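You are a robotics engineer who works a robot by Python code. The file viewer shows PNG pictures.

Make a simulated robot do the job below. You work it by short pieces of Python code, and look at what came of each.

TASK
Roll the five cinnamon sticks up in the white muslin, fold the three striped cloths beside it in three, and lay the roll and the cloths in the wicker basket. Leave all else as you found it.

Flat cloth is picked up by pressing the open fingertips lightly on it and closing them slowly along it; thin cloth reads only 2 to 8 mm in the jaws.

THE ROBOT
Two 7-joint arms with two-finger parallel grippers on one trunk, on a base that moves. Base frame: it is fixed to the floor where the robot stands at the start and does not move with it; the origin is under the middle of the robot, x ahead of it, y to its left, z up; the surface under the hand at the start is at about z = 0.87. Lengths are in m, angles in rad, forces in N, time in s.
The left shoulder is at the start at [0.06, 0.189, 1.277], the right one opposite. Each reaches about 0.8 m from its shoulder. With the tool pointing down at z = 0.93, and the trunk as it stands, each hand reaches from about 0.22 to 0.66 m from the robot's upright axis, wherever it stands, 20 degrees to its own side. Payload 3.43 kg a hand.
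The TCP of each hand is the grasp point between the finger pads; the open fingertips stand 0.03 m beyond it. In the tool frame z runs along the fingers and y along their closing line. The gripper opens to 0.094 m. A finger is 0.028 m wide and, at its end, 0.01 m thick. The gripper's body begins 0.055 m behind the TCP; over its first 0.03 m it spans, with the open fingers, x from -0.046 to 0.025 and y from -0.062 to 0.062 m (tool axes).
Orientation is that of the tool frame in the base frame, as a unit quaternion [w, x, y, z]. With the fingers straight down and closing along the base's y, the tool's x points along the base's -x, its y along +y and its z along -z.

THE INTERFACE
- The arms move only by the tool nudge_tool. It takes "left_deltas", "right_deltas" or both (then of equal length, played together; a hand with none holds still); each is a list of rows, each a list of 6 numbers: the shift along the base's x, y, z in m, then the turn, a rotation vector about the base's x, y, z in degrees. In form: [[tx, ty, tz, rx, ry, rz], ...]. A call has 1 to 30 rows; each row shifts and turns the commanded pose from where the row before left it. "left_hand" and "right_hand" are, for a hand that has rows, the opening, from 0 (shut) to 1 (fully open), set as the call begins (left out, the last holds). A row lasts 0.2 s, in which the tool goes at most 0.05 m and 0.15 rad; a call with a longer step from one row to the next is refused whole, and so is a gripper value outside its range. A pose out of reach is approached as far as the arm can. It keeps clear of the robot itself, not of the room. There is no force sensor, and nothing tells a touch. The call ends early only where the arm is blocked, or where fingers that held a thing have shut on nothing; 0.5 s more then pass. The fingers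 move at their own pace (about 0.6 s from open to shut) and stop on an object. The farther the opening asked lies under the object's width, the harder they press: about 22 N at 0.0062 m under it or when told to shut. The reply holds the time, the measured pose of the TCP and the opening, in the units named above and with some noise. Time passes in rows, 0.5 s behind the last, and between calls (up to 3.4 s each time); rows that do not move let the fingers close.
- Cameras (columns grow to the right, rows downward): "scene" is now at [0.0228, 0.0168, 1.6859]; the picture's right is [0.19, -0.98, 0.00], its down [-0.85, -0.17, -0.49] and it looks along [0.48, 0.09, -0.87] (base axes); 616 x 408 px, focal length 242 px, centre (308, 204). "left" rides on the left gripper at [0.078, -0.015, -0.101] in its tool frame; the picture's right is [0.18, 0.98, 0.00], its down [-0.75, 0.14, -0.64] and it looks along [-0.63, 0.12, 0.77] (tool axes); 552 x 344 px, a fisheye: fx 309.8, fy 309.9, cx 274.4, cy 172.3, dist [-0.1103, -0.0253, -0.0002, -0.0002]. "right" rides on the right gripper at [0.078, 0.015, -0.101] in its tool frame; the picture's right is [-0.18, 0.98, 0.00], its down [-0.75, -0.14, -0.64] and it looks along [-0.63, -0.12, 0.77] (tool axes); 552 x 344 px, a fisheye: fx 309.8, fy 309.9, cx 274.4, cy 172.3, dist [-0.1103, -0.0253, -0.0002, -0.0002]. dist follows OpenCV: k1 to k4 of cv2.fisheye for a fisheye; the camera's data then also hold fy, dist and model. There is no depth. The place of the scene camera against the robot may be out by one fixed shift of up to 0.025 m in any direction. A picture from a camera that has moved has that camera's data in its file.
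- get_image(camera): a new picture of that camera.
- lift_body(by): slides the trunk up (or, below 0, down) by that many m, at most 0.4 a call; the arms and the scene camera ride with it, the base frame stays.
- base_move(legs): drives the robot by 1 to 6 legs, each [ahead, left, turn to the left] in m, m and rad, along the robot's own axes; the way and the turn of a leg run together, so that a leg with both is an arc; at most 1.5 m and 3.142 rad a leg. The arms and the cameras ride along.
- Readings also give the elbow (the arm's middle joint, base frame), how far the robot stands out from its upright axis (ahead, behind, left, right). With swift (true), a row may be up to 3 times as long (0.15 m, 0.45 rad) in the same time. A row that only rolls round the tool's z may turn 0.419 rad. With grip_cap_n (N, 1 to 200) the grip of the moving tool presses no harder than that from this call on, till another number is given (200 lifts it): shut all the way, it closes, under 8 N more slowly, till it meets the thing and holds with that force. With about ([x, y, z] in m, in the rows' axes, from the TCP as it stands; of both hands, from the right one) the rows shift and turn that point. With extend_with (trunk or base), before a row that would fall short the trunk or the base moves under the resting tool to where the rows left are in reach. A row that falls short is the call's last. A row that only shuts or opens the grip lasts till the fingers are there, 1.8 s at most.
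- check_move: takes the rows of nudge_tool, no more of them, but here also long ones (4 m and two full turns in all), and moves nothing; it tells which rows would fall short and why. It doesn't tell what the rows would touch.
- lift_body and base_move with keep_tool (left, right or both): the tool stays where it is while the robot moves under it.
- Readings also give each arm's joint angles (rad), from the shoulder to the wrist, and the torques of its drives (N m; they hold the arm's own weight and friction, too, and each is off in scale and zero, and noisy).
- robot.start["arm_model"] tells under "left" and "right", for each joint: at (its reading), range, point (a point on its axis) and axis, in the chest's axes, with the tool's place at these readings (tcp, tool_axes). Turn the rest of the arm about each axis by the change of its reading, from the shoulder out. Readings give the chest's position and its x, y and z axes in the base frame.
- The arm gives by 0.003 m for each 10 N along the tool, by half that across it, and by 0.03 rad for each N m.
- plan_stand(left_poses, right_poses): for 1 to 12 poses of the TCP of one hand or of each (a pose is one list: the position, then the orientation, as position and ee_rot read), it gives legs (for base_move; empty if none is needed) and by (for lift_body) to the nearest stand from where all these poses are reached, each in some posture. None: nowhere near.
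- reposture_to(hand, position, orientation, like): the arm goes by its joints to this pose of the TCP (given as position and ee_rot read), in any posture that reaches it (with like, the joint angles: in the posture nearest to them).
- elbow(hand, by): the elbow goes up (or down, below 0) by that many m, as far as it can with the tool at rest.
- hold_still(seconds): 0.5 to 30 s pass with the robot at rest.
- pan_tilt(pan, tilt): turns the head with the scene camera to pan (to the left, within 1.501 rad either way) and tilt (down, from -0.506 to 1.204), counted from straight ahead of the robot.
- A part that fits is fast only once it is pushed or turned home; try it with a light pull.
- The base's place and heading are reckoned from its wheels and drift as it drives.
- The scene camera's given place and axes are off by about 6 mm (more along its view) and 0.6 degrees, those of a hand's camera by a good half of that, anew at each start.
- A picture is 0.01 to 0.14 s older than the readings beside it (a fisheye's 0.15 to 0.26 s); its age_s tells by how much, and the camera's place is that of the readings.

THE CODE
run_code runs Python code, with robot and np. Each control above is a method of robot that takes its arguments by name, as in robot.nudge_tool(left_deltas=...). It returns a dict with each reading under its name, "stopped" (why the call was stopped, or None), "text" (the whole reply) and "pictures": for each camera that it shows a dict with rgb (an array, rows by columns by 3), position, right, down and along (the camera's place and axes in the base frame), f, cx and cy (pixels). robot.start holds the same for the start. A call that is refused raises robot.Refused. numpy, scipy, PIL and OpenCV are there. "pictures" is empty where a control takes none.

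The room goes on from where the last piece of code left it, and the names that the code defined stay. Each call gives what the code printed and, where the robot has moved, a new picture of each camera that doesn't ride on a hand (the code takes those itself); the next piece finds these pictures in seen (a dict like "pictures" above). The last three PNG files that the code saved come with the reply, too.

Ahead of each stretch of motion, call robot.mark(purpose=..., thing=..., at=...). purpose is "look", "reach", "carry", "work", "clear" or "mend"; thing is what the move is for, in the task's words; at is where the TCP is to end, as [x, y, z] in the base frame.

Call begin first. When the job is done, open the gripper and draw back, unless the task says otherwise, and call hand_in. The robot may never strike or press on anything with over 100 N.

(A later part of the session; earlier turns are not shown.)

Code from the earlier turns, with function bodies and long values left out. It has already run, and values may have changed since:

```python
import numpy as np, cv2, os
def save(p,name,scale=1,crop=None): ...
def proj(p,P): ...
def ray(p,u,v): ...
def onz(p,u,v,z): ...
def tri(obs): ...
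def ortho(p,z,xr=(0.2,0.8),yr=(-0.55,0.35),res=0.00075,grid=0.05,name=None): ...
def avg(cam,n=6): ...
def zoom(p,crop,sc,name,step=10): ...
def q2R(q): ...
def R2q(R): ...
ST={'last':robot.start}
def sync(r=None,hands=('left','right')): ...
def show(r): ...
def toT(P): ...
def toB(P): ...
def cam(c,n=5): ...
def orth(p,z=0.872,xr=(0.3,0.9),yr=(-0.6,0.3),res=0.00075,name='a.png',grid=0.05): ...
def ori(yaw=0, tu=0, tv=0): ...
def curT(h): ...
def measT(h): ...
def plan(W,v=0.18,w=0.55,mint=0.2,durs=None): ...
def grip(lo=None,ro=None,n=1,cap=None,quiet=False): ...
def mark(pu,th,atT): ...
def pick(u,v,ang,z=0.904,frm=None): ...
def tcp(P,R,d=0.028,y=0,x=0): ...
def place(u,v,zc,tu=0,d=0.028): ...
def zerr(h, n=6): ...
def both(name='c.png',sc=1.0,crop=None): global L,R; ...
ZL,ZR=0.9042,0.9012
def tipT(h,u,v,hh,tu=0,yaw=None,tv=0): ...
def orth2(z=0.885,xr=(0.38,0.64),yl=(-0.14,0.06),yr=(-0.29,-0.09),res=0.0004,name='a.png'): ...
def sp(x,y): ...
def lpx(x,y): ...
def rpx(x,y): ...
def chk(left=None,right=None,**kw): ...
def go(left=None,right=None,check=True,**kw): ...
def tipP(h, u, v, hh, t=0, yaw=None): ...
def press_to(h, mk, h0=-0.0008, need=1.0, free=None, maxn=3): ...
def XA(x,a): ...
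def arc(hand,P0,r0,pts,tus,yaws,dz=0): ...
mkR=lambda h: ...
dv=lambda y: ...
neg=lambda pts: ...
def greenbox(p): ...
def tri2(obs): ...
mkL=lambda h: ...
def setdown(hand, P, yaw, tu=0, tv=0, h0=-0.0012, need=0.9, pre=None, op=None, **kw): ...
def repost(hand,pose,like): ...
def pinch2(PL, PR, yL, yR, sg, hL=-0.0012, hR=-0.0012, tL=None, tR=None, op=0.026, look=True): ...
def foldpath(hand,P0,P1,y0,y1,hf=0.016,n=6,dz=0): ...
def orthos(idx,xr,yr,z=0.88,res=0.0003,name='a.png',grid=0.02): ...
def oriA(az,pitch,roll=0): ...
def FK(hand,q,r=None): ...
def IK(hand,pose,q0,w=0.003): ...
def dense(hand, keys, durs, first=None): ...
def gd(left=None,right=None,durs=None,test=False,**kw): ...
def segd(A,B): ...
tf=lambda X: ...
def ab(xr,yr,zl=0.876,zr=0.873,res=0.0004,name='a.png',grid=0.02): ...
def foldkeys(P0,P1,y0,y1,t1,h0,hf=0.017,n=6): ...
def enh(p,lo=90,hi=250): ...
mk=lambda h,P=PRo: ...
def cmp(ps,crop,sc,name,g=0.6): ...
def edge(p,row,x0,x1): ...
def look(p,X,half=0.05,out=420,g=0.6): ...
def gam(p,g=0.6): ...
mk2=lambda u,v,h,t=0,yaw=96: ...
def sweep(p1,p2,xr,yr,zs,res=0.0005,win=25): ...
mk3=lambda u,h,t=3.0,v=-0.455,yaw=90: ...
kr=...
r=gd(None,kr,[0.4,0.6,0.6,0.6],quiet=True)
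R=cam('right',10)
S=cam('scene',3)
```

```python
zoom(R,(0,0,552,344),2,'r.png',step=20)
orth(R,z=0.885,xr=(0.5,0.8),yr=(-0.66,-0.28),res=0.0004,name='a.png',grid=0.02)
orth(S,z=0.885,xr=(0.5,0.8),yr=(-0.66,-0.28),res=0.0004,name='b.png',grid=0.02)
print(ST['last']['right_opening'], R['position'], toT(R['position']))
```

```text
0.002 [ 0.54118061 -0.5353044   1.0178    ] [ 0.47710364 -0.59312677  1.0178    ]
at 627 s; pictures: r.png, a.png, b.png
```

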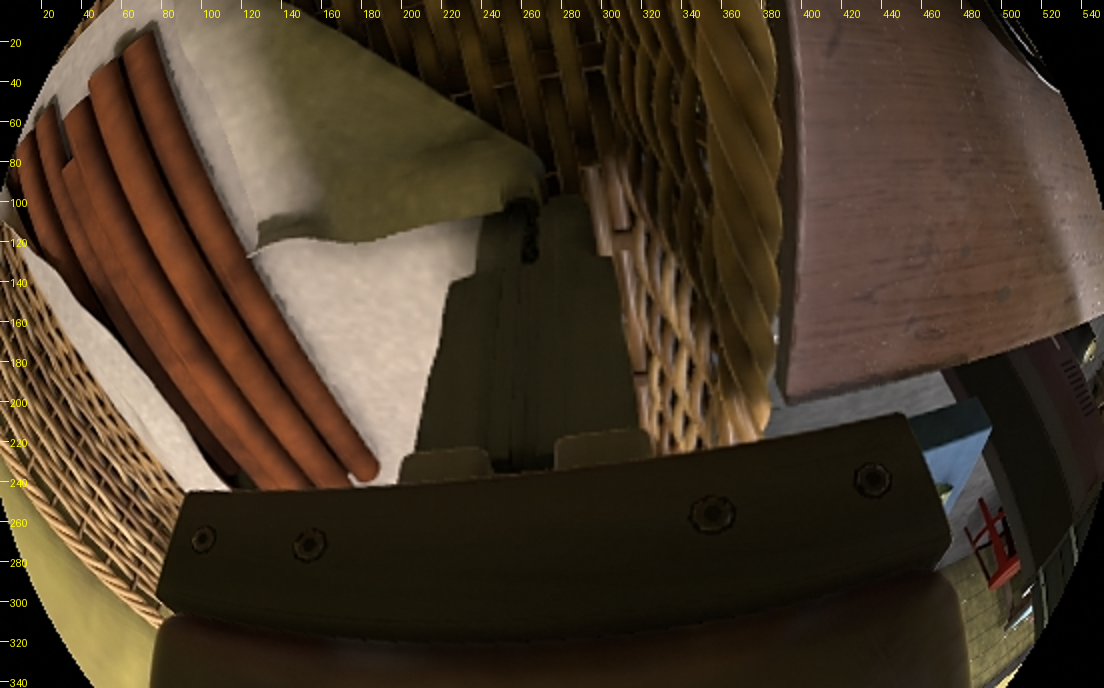

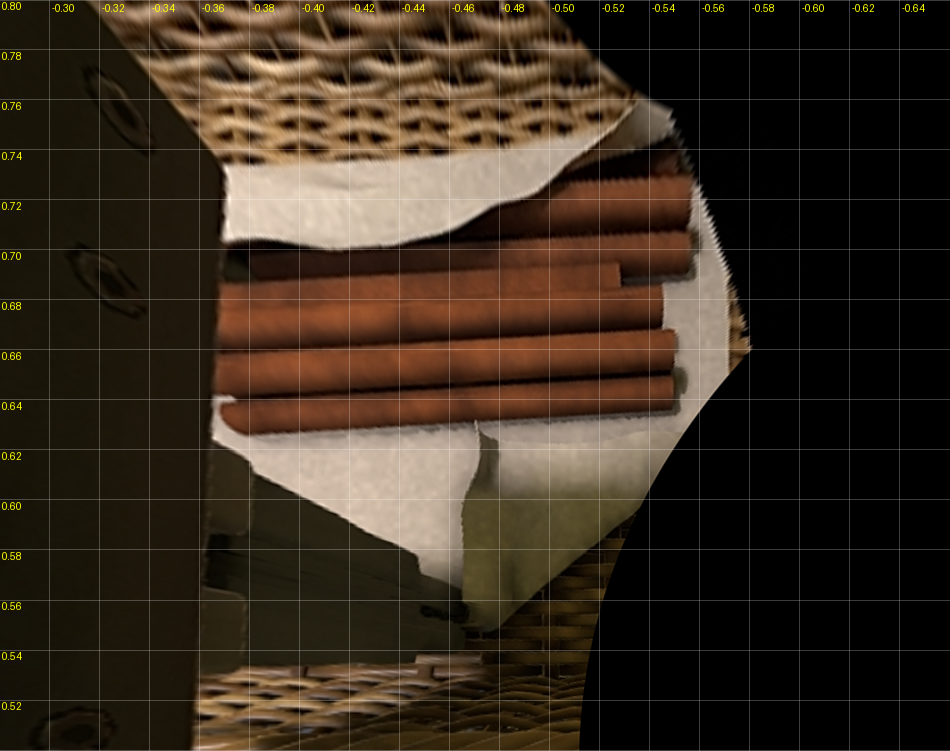

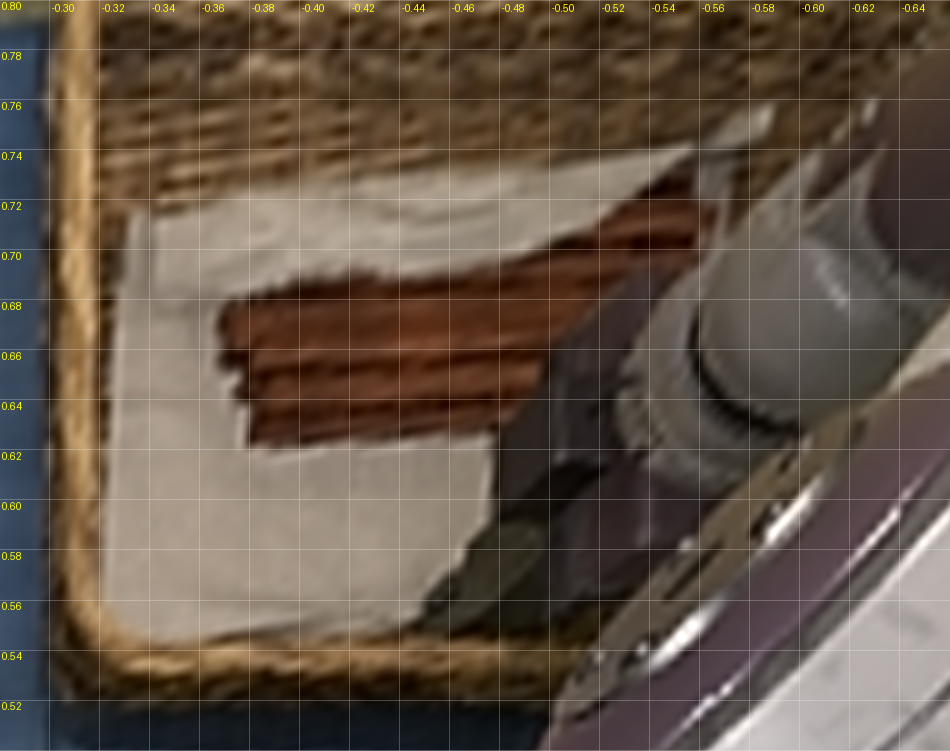

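```python
keys=[(0.550,-0.455,0.016,-3,90),(0.558,-0.456,0.012,-3,90),(0.563,-0.475,0.0095,-2,90),(0.563,-0.515,0.009,-1,90),(0.558,-0.555,0.009,0,90),(0.556,-0.575,0.014,1,90),(0.575,-0.56,0.05,1,90),(0.61,-0.50,0.075,1,90)]
durs=[0.6,0.6,0.8,0.8,0.4,0.6,0.8]
print(gd(None,keys,durs,test=True))
```

```text
True
at 627 s; pictures: scene
```

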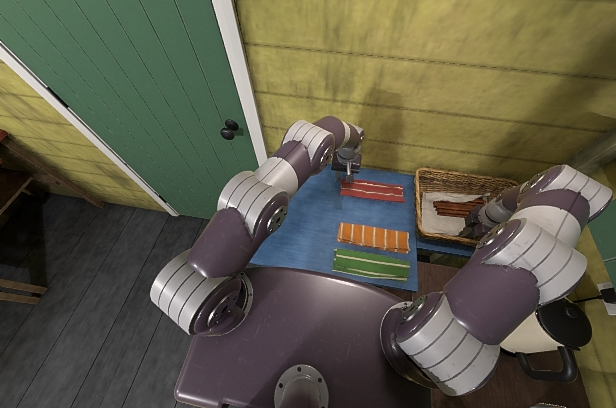

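```python
mark('mend','white muslin',(0.556,-0.575,ZR+0.014))
gd(None,keys[:4],durs[:3],ro=0.022,cap=20)
R1=cam('right',3)
zoom(R1,(0,0,552,344),2,'r.png',step=20)
```

```text
t 629.5 stopped None
left [0.6851 0.0665 0.9638] err mm [-0.3 -0.1 -0.4] deg [-0.1  0.1 -0.1] open 0.0342 q [-0.4   1.26  0.14  0.9   0.    0.79  0.4 ] tau [-0.14, -16.87, -9.43, -6.24, -0.01, 0.01, 0.14]
right [ 0.6175 -0.4479  0.9109] err mm [-0.6  0.4  0.7] deg [ 0.  -0.1 -0. ] open 0.022 q [ 0.72  1.3   0.21  0.92  0.    0.73 -2.3 ] tau [0.31, -15.59, -10.87, -3.74, 0.08, 0.03, 0.11]
at 630 s; pictures: scene, r.png
```

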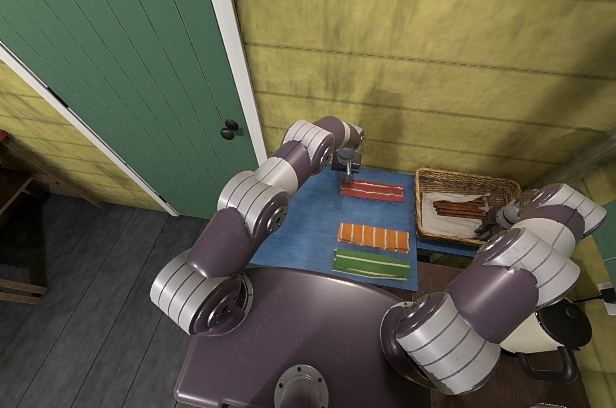

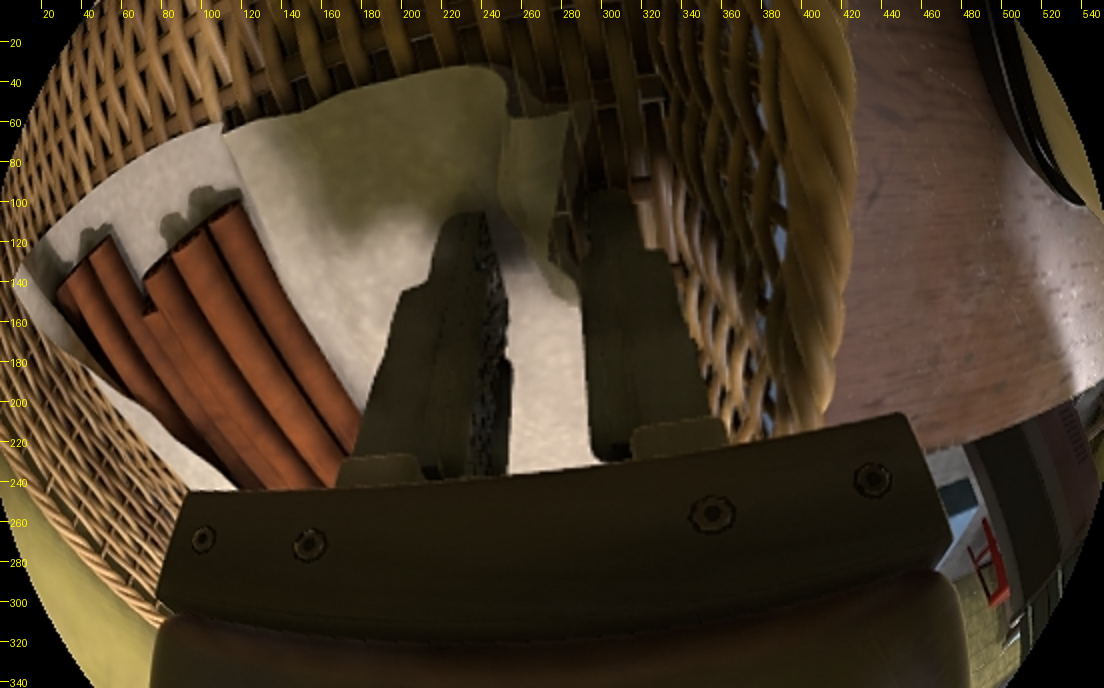

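```python
S=cam('scene',3)
orth(R1,z=0.879,xr=(0.5,0.8),yr=(-0.66,-0.28),res=0.0004,name='a.png',grid=0.02)
orth(S,z=0.879,xr=(0.5,0.8),yr=(-0.66,-0.28),res=0.0004,name='b.png',grid=0.02)
zoom(gam(R1,0.6),(150,0,400,200),4,'r.png',step=10)
```

```text
at 630 s; pictures: a.png, b.png, r.png
```

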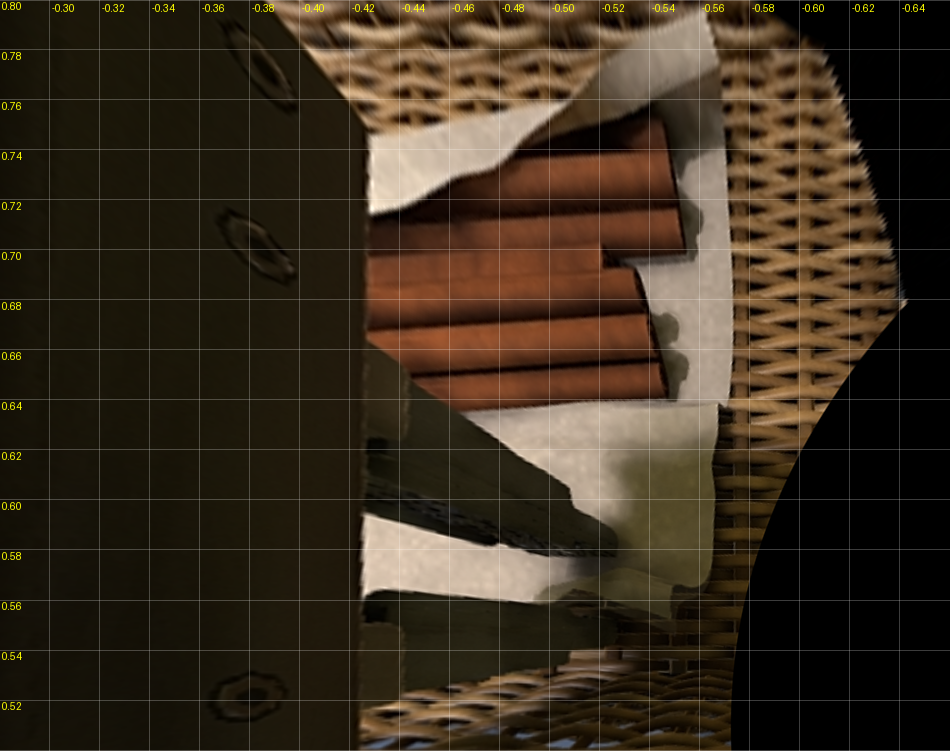

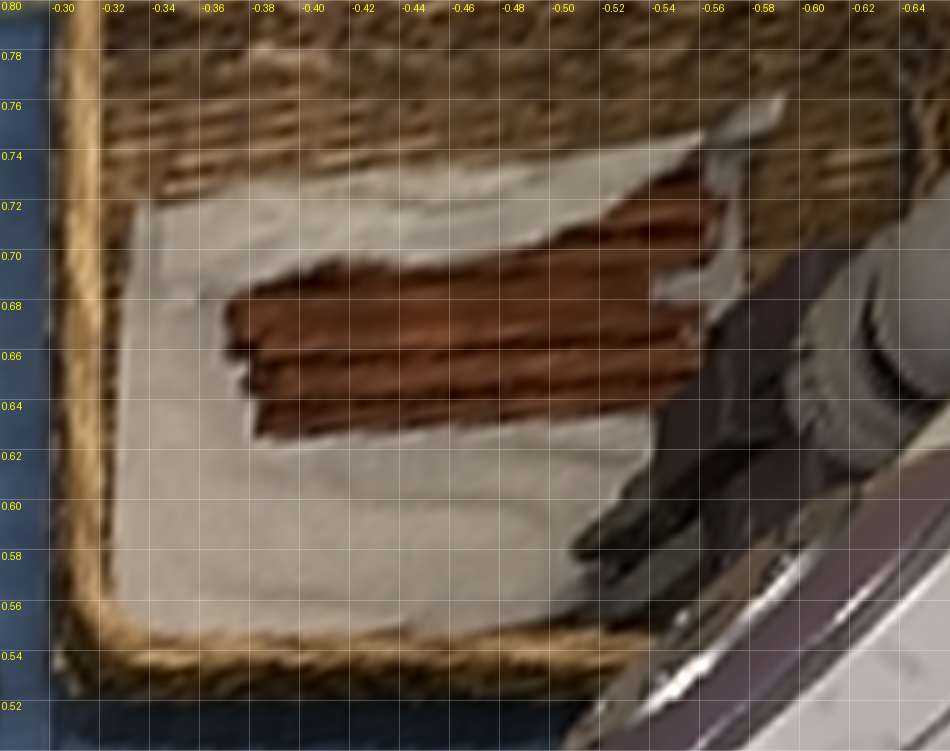

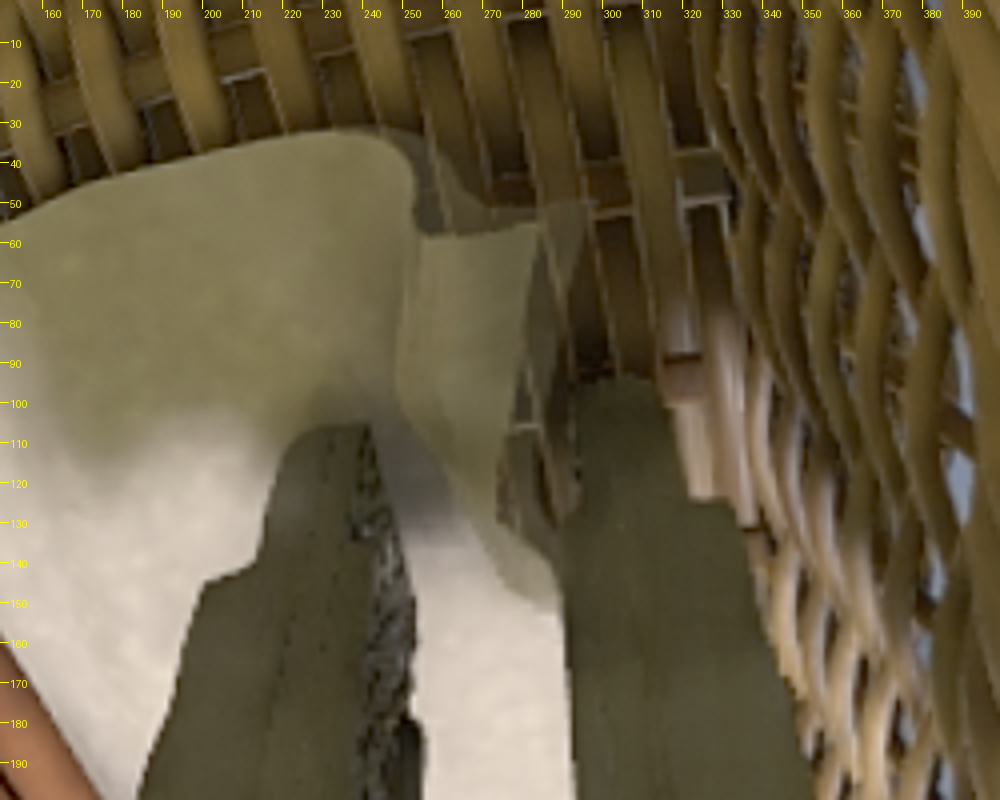

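```python
keys=[(0.563,-0.515,0.009,-1,90),(0.562,-0.525,0.012,-1,90),(0.568,-0.527,0.035,0,91),(0.62,-0.51,0.062,3,98),(0.69,-0.485,0.060,10,108)]
durs=[0.4,0.4,0.8,1.0]
print(gd(None,keys,durs,test=True))
mark('reach','white muslin',(0.70,-0.485,ZR+0.02))
gd(None,keys,durs,ro=0.024)
R2=cam('right',4)
zoom(R2,(0,0,552,344),2,'r.png',step=20)
orth(R2,z=0.892,xr=(0.56,0.8),yr=(-0.62,-0.28),res=0.00035,name='a.png',grid=0.02)
```

```text
True
t 633.0 stopped None
left [0.6851 0.0664 0.9638] err mm [-0.3 -0.2 -0.4] deg [-0.1  0.1 -0.1] open 0.0342 q [-0.4   1.26  0.14  0.9   0.    0.79  0.4 ] tau [0.14, -16.78, -9.54, -6.11, -0.01, 0.05, 0.14]
right [ 0.7354 -0.4007  0.9607] err mm [-0.4  0.9 -0. ] deg [0.2 0.2 0. ] open 0.0248 q [ 0.54  1.37  0.09  0.73  0.    0.77 -2.43] tau [0.31, -15.89, -12.38, -4.67, 0.12, -0.28, 0.14]
at 633 s; pictures: scene, r.png, a.png
```

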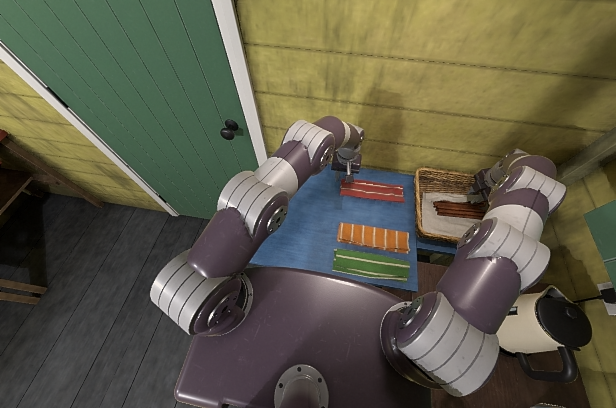

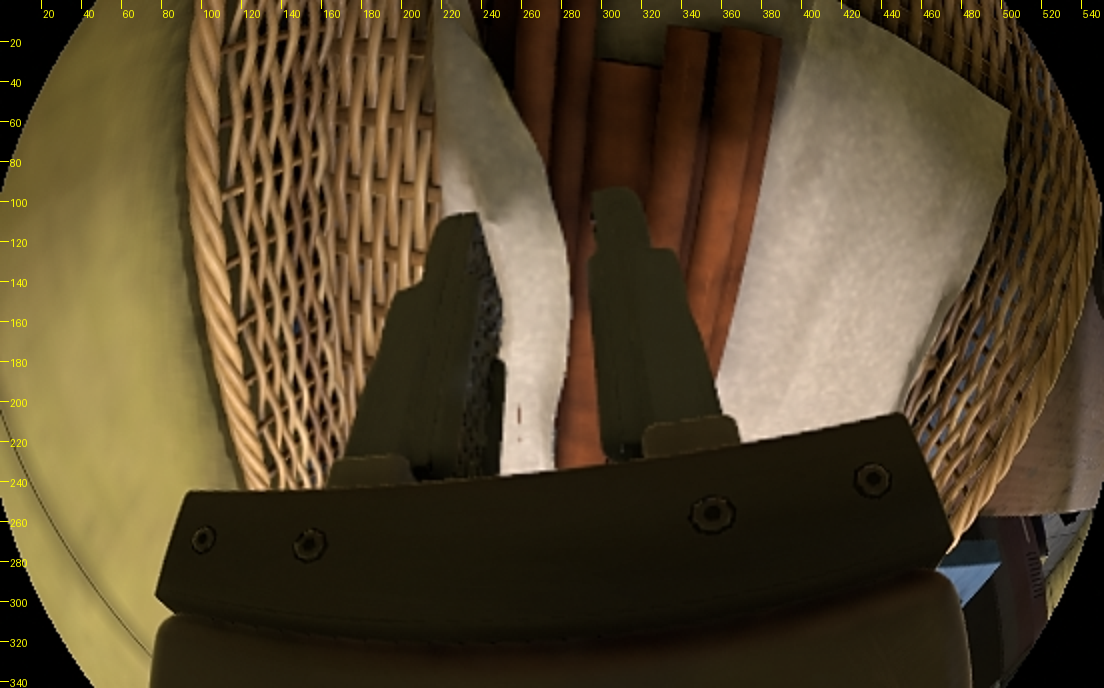

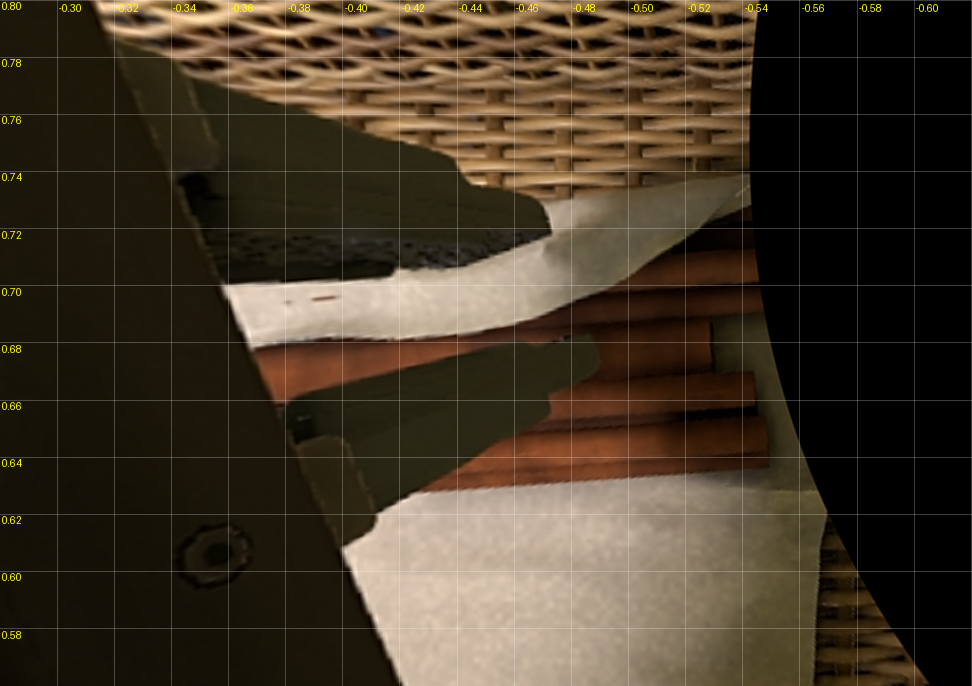

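```python
zoom(gam(R2,0.6),(200,0,420,240),4,'r.png',step=10)
zoom(gam(R1,0.6),(0,50,200,250),5,'r1.png',step=10)
print(R2['position'],R1['position'])
zs=np.arange(0.874,0.916,0.001)
c,U,V=sweep(R1,R2,(0.60,0.76),(-0.56,-0.42),zs,res=0.0005,win=21)
print(c.shape,U.shape,V.shape)
```

```text
[ 0.6814214  -0.54997441  1.0697    ] [ 0.55066459 -0.59281436  1.0119    ]
(43, 321, 281) (321, 281) (321, 281)
at 633 s; pictures: r.png, r1.png
```

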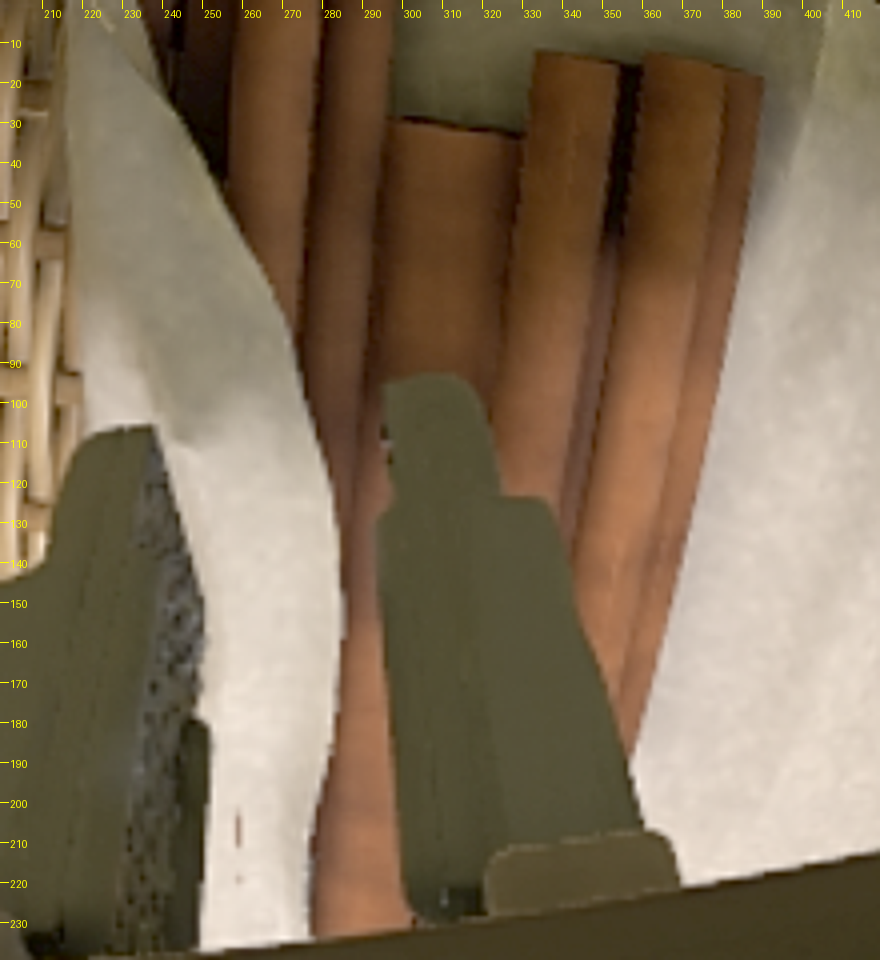

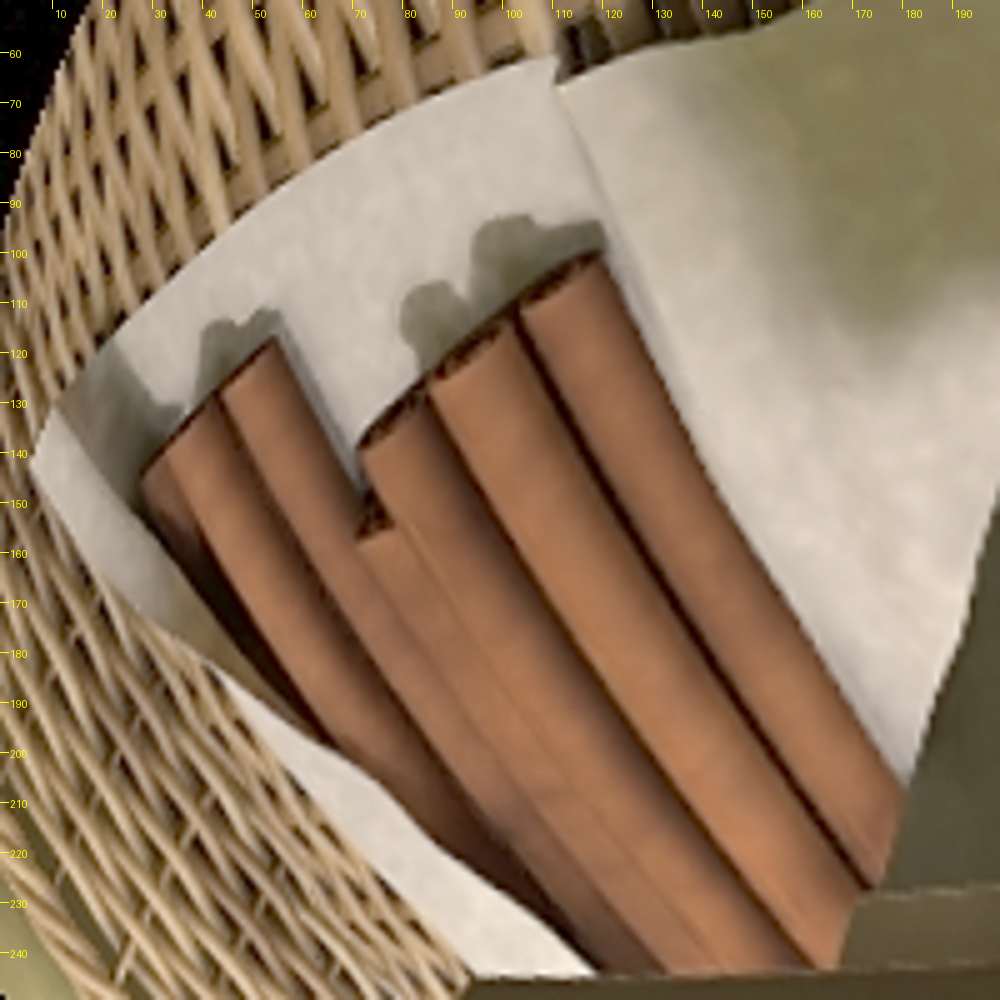

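```python
import matplotlib
```

```text
Traceback (most recent call last):
  File "code248", line 1, in <module>
    import matplotlib
ModuleNotFoundError: No module named 'matplotlib'
at 633 s; pictures: none, as the robot has not moved
```

```python
prs={'S1 near':((120,101),(390,18)),'S1 far':((104,112),(358,13)),'S2 near':((102,113),(353,15)),'S2 far':((86,127),(333,12)),'S3 far':((71,158),(298,29))}
for k,(a,b) in prs.items():
    print(k,tri([(R1,*a),(R2,*b)]))
# far flap edge: intersect edge curve in R2 with edge curve in R1
e2=[(241,27),(250,42),(258,56),(266,69),(272,84),(277,101),(281,115),(284,130),(285,150),(284,170),(282,190),(279,205),(277,225)]
e1=np.array([(15,153),(25,166),(36,178),(43,184),(52,190),(62,197),(70,201),(78,208),(88,220),(98,228),(108,236),(119,244)],float)
def dpl(p,poly):
    best=1e9
    for a,b in zip(poly[:-1],poly[1:]):
        t=np.clip(np.dot(p-a,b-a)/np.dot(b-a,b-a),0,1); best=min(best,np.linalg.norm(p-a-t*(b-a)))
    return best
for e in e2:
    out=[]
    for z in np.arange(0.878,0.925,0.0005):
        P=np.array(onz(R2,e[0],e[1],z)); P=np.array([P[0],P[1],z]); q=np.array(proj(R1,P)).ravel()[:2]
        out.append((dpl(q,e1),z,P))
    d,z,P=min(out,key=lambda x:x[0]); print(e,round(d,2),P.round(4),'h',round(z-0.8712,4))
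```

```text
S1 near (array([ 0.6355652 , -0.54931148,  0.88721104]), array([0.0004, 0.0004]))
S1 far (array([ 0.65411672, -0.54513533,  0.88052447]), array([0.0015, 0.0015]))
S2 near (array([ 0.65701482, -0.54356346,  0.87872509]), array([0.0007, 0.0007]))
S2 far (array([ 0.66950784, -0.54176382,  0.88415056]), array([0.0016, 0.0016]))
S3 far (array([ 0.68834007, -0.52787684,  0.89147965]), array([0.0006, 0.0006]))
(241, 27) 0.12 [ 0.7185 -0.5271  0.9065] h 0.0353
(250, 42) 0.06 [ 0.7126 -0.5186  0.9055] h 0.0343
(258, 56) 0.01 [ 0.7074 -0.5107  0.9045] h 0.0333
(266, 69) 0.14 [ 0.7021 -0.5033  0.903 ] h 0.0318
(272, 84) 0.2 [ 0.6976 -0.4948  0.903 ] h 0.0318
(277, 101) 0.22 [ 0.6931 -0.4858  0.9055] h 0.0343
(281, 115) 0.04 [ 0.6896 -0.4773  0.905 ] h 0.0338
(284, 130) 0.16 [ 0.6865 -0.4678  0.9045] h 0.0333
(285, 150) 5.14 [ 0.6838 -0.4535  0.903 ] h 0.0318
(284, 170) 21.75 [ 0.6822 -0.4403  0.9055] h 0.0343
(282, 190) 38.03 [ 0.681  -0.4269  0.909 ] h 0.0378
(279, 205) 49.78 [ 0.6811 -0.4163  0.912 ] h 0.0408
(277, 225) 65.83 [ 0.6799 -0.4044  0.919 ] h 0.0478
at 633 s; pictures: none, as the robot has not moved
```

```python
def linetri(l1,l2,vq=-0.52):
    # l1: two px pts of a line in R1, l2: in R2 -> 3D point at v=vq
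    best=None
    for z in np.arange(0.872,0.92,0.00025):
        us=[]
        for p,l in ((R1,l1),(R2,l2)):
            A=np.array(onz(p,*l[0],z))[:2];B=np.array(onz(p,*l[1],z))[:2]
            us.append(A[0]+(B[0]-A[0])*(vq-A[1])/(B[1]-A[1]))
        d=abs(us[0]-us[1])
        if best is None or d<best[0]: best=(d,us[0],z-0.8712)
    return np.round(best,4)
for k,l1,l2 in [('a',((112,106),(135,150)),((382,20),(376,80))),('b',((94,120),(115,160)),((368,16),(362,80))),('c',((78,133),(100,168)),((343,15),(336,80))),('S3far',((71,158),(90,188)),((298,31),(296,80))),('d',((49,123),(66,155)),((289,5),(286,70))),('e',((38,134),(58,170)),((269,5),(266,50))),('f',((30,143),(40,162)),((249,5),(249,30)))]:
    print(k,linetri(l1,l2))
orth(gam(R2,0.6),z=0.896,xr=(0.62,0.76),yr=(-0.58,-0.36),res=0.00022,name='a.png',grid=0.01)
```

```text
a [1.000e-04 6.381e-01 1.850e-02]
b [1.000e-04 6.484e-01 2.600e-02]
c [0.     0.6632 0.0253]
S3far [0.     0.6875 0.0205]
d [1.000e-04 6.938e-01 1.780e-02]
e [0.     0.7053 0.0228]
f [0.     0.7149 0.0273]
at 633 s; pictures: a.png
```

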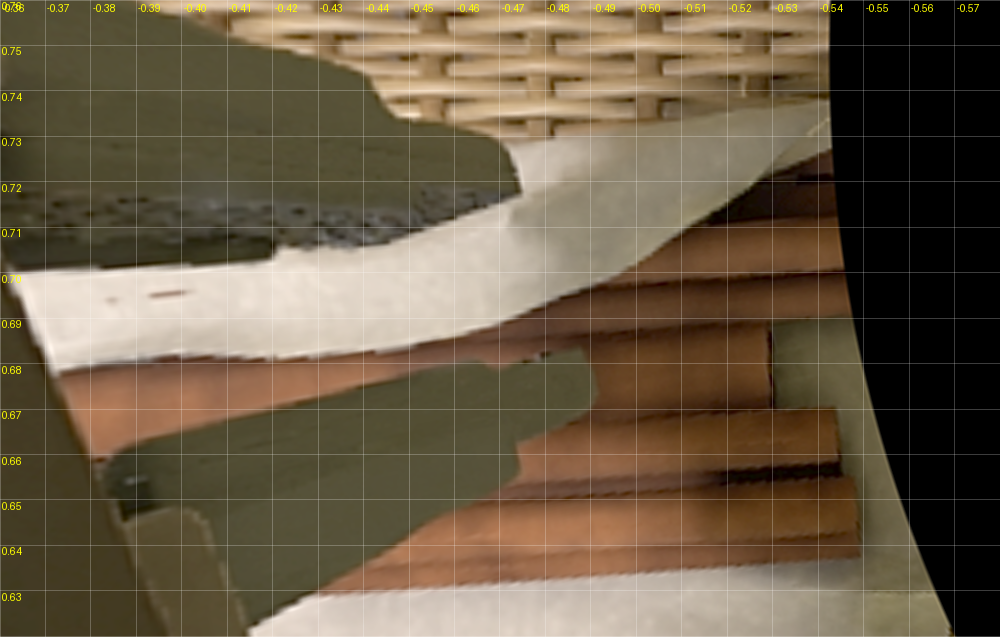

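```python
keys=[(0.69,-0.485,0.060,10,108),(0.697,-0.487,0.040,10,105),(0.697,-0.487,0.031,10,105)]
durs=[0.6,0.6]
print(gd(None,keys,durs,test=True))
gd(None,keys,durs,quiet=True)
print(zerr('right'))
R3=cam('right',4)
zoom(gam(R3,0.6),(130,0,420,240),4,'r.png',step=10)
orth(gam(R3,0.6),z=0.900,xr=(0.62,0.76),yr=(-0.60,-0.38),res=0.00022,name='a.png',grid=0.01)
```

```text
True
[0.3 1.3 2.2]
at 635 s; pictures: scene, r.png, a.png
```

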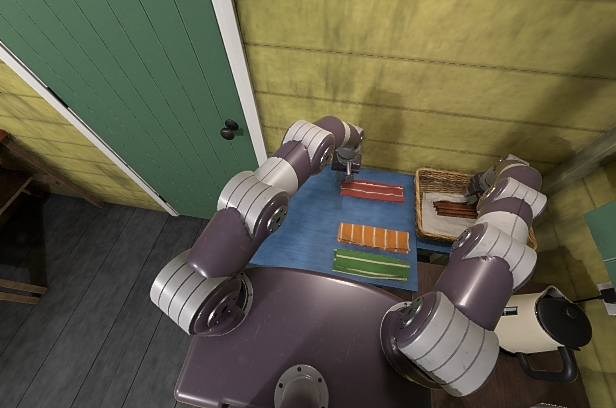

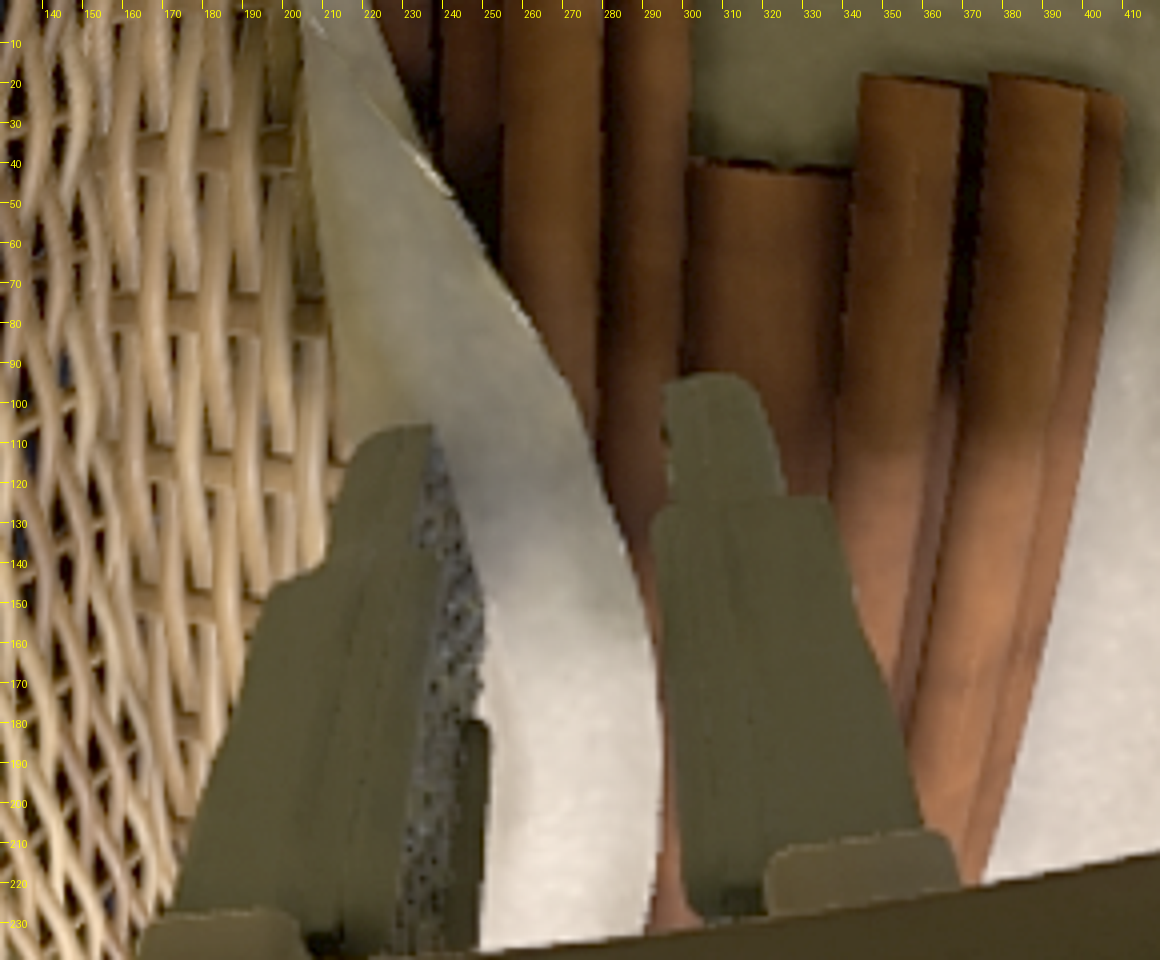

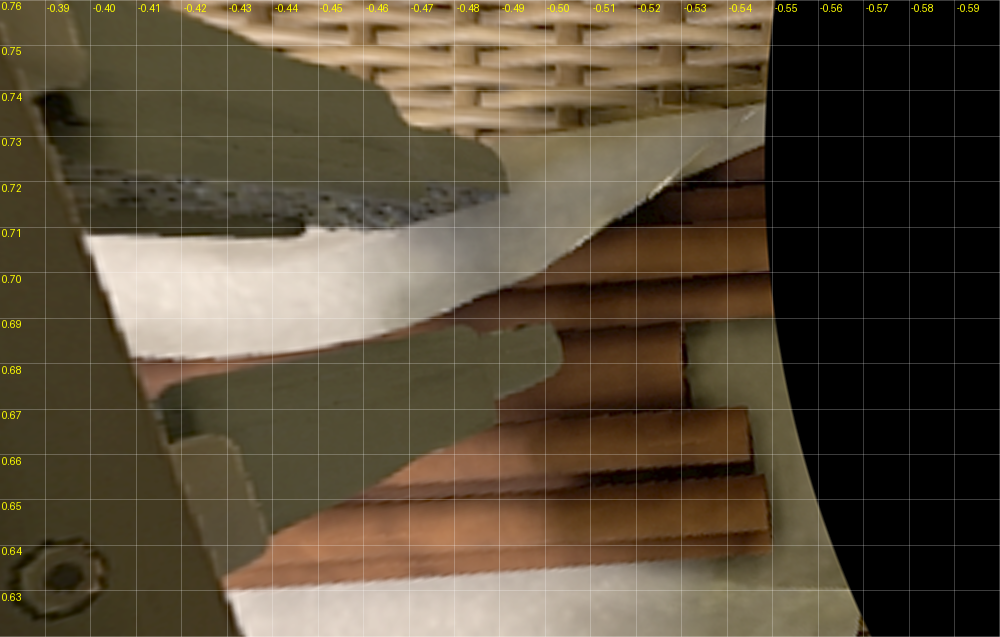

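```python
p=tipT('right',0.6975,-0.487,0.0295,14.5,105,0)
print(chk(right=[p],durs=[0.8]))
go(right=[p],durs=[0.8])
print(zerr('right'))
R3=cam('right',4)
zoom(gam(R3,0.6),(130,0,420,240),4,'r.png',step=10)
orth(gam(R3,0.6),z=0.900,xr=(0.62,0.76),yr=(-0.60,-0.38),res=0.00022,name='a.png',grid=0.01)
```

```text
True
t 636.3 stopped None
left [0.6851 0.0666 0.9638] err mm [-0.3 -0.  -0.4] deg [-0.1  0.1 -0.1] open 0.0342 q [-0.4   1.26  0.14  0.9   0.    0.79  0.4 ] tau [0.17, -17.33, -9.16, -5.97, 0.0, 0.04, 0.15]
right [ 0.7401 -0.4053  0.9299] err mm [-0.6  0.5  0.2] deg [ 0.1  0.2 -0.2] open 0.0248 q [ 0.59  1.48  0.08  0.65  0.21  0.74 -2.57] tau [0.3, -16.53, -11.67, -4.71, 0.21, -0.29, 0.09]
[0.8 1.5 1.4]
at 636 s; pictures: scene, r.png, a.png
```

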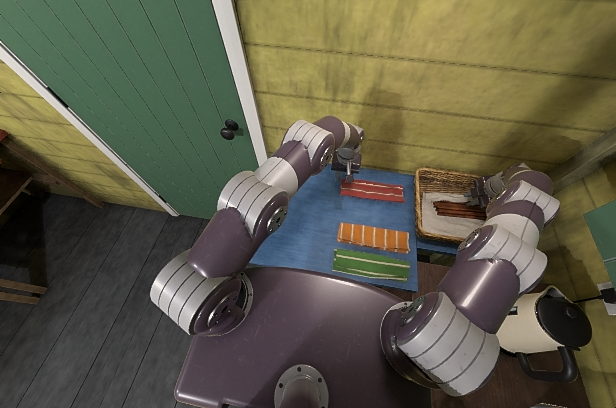

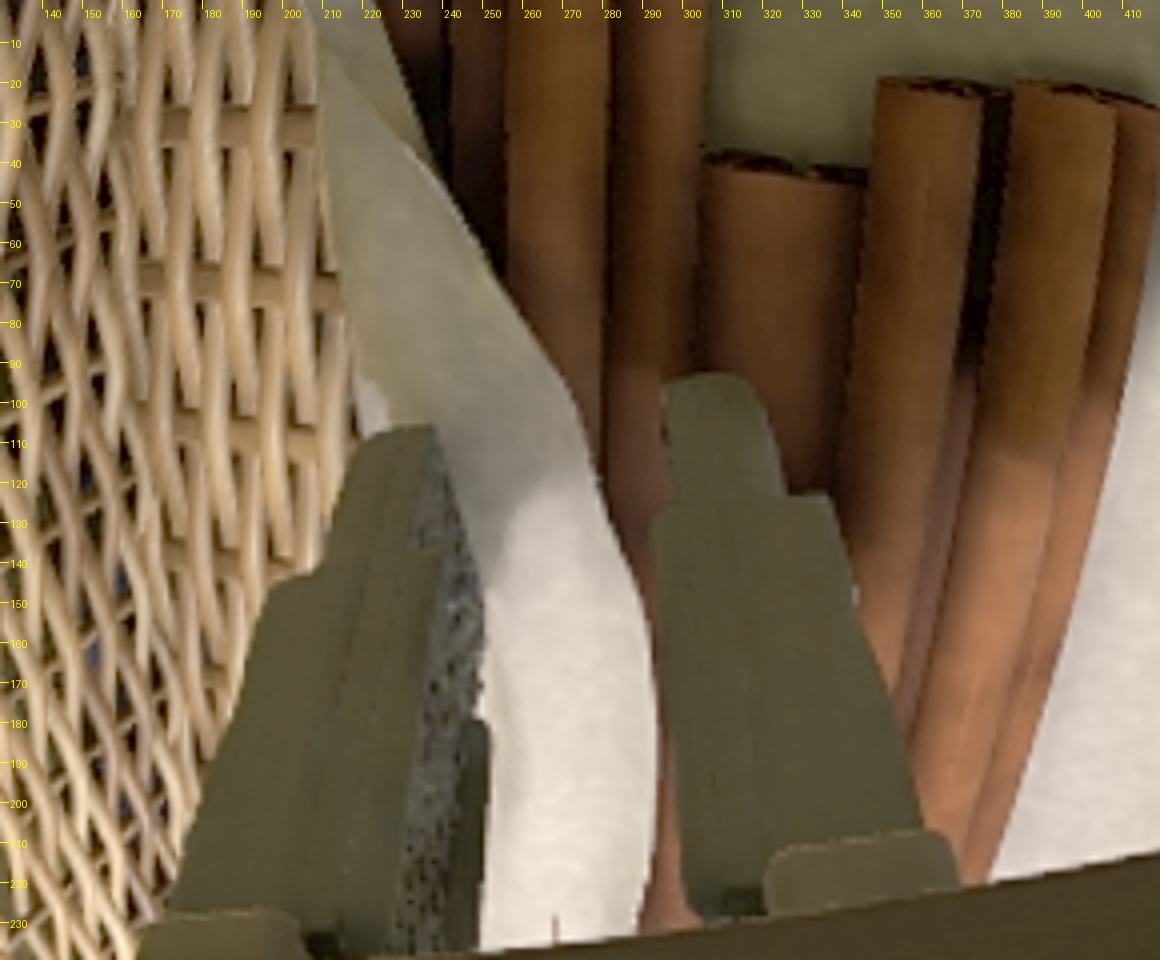

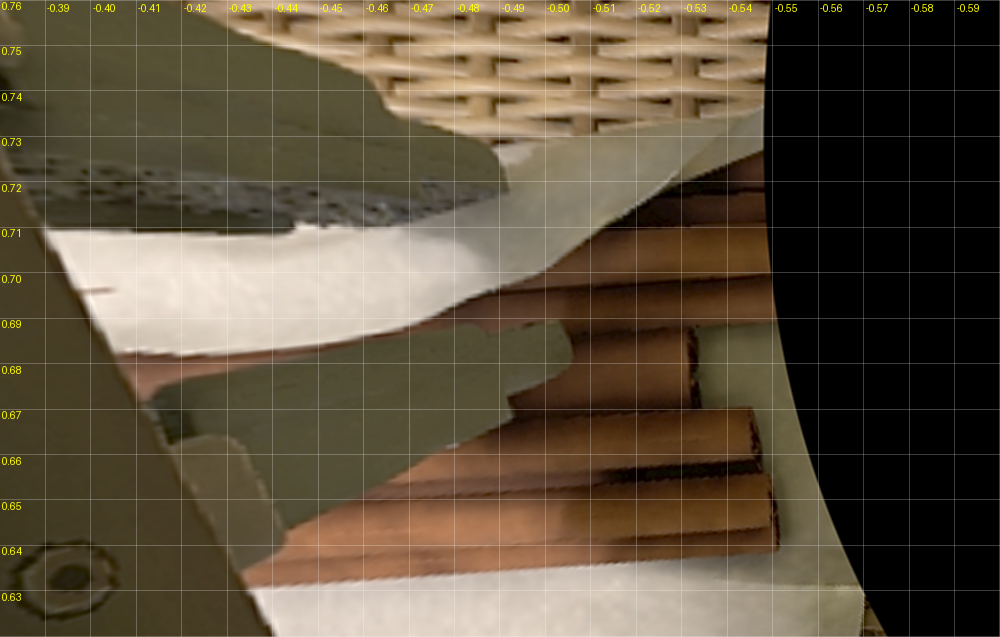

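```python
ps=[tipT('right',0.6975+0.0105*s,-0.487+0.0028*s,0.0295+0.0028*s,14.5,105,0) for s in (0.0,1.0,1.0)]
go(right=ps,durs=[0.2,1.0,0.4],ro=0,cap=9,quiet=True)
print(ST['last']['right_opening'],zerr('right'))
R3=cam('right',4)
zoom(gam(R3,0.6),(130,0,420,240),4,'r.png',step=10)
```

```text
0.0016 [0.8 1.5 0.8]
at 639 s; pictures: scene, r.png
```

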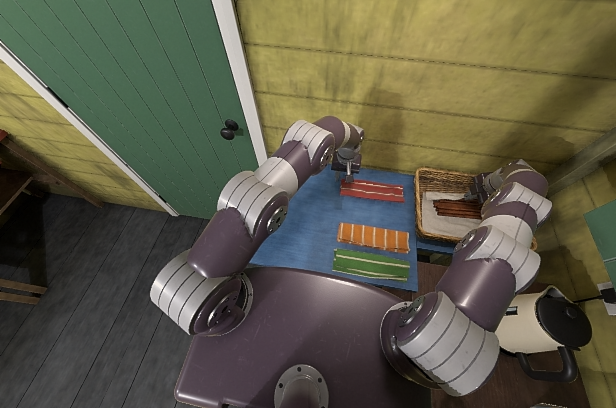

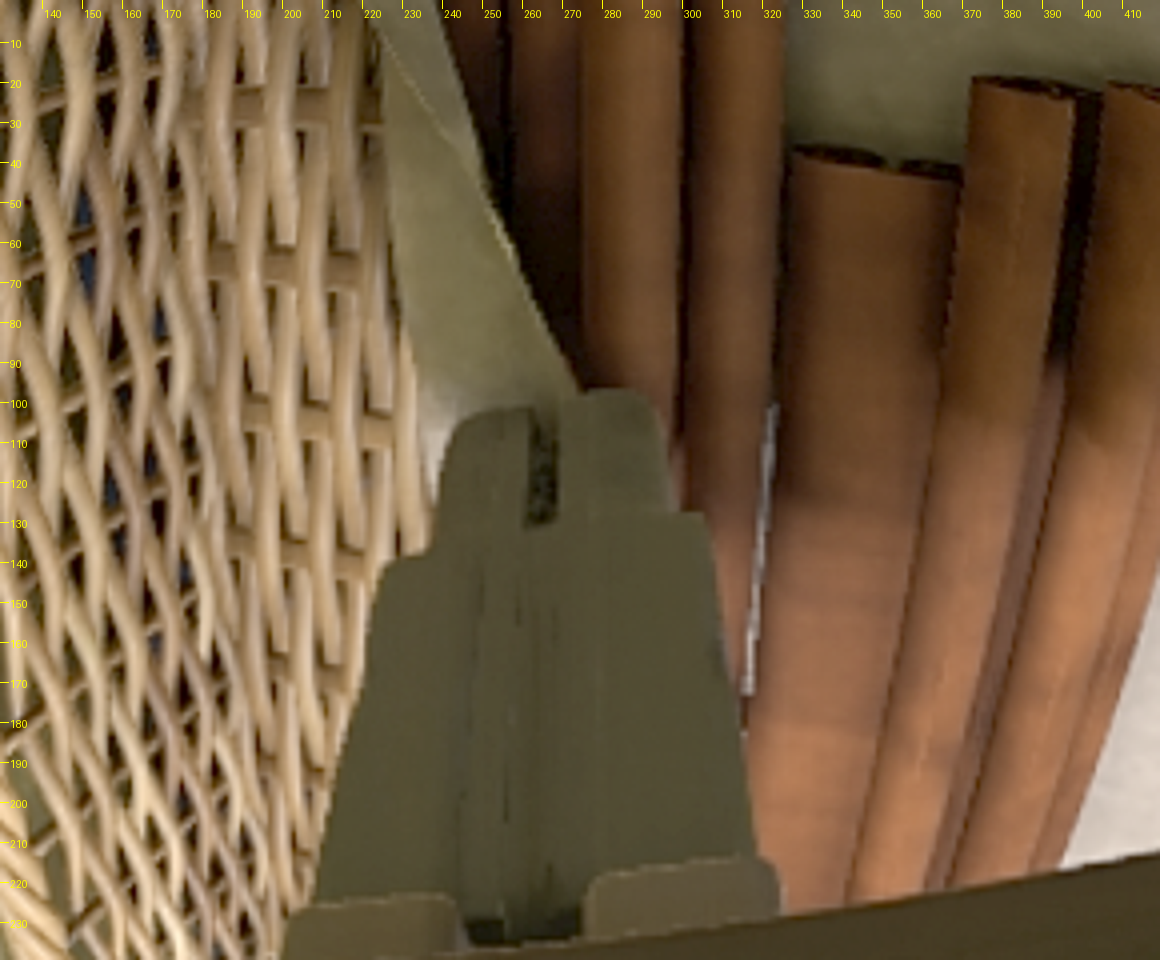

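```python
mark('work','roll',(0.655,-0.485,ZR+0.045))
ps=[tipT('right',0.703,-0.484,0.042,12,102,-1),tipT('right',0.690,-0.484,0.055,9,97,-3)]
print(chk(right=ps,durs=[0.6,0.8]))
go(right=ps,durs=[0.6,0.8],cap=15,ro=0,quiet=True)
print(ST['last']['right_opening'],zerr('right'))
R4=cam('right',4);S=cam('scene',3)
zoom(gam(R4,0.6),(130,0,460,240),3,'r.png',step=10)
orth(gam(R4,0.6),z=0.895,xr=(0.60,0.76),yr=(-0.60,-0.36),res=0.00025,name='a.png',grid=0.01)
orth(S,z=0.893,xr=(0.52,0.78),yr=(-0.62,-0.28),res=0.0004,name='b.png',grid=0.02)
```

```text
True
0.0014 [0.6 1.8 1.4]
at 641 s; pictures: scene, r.png, a.png, b.png
```

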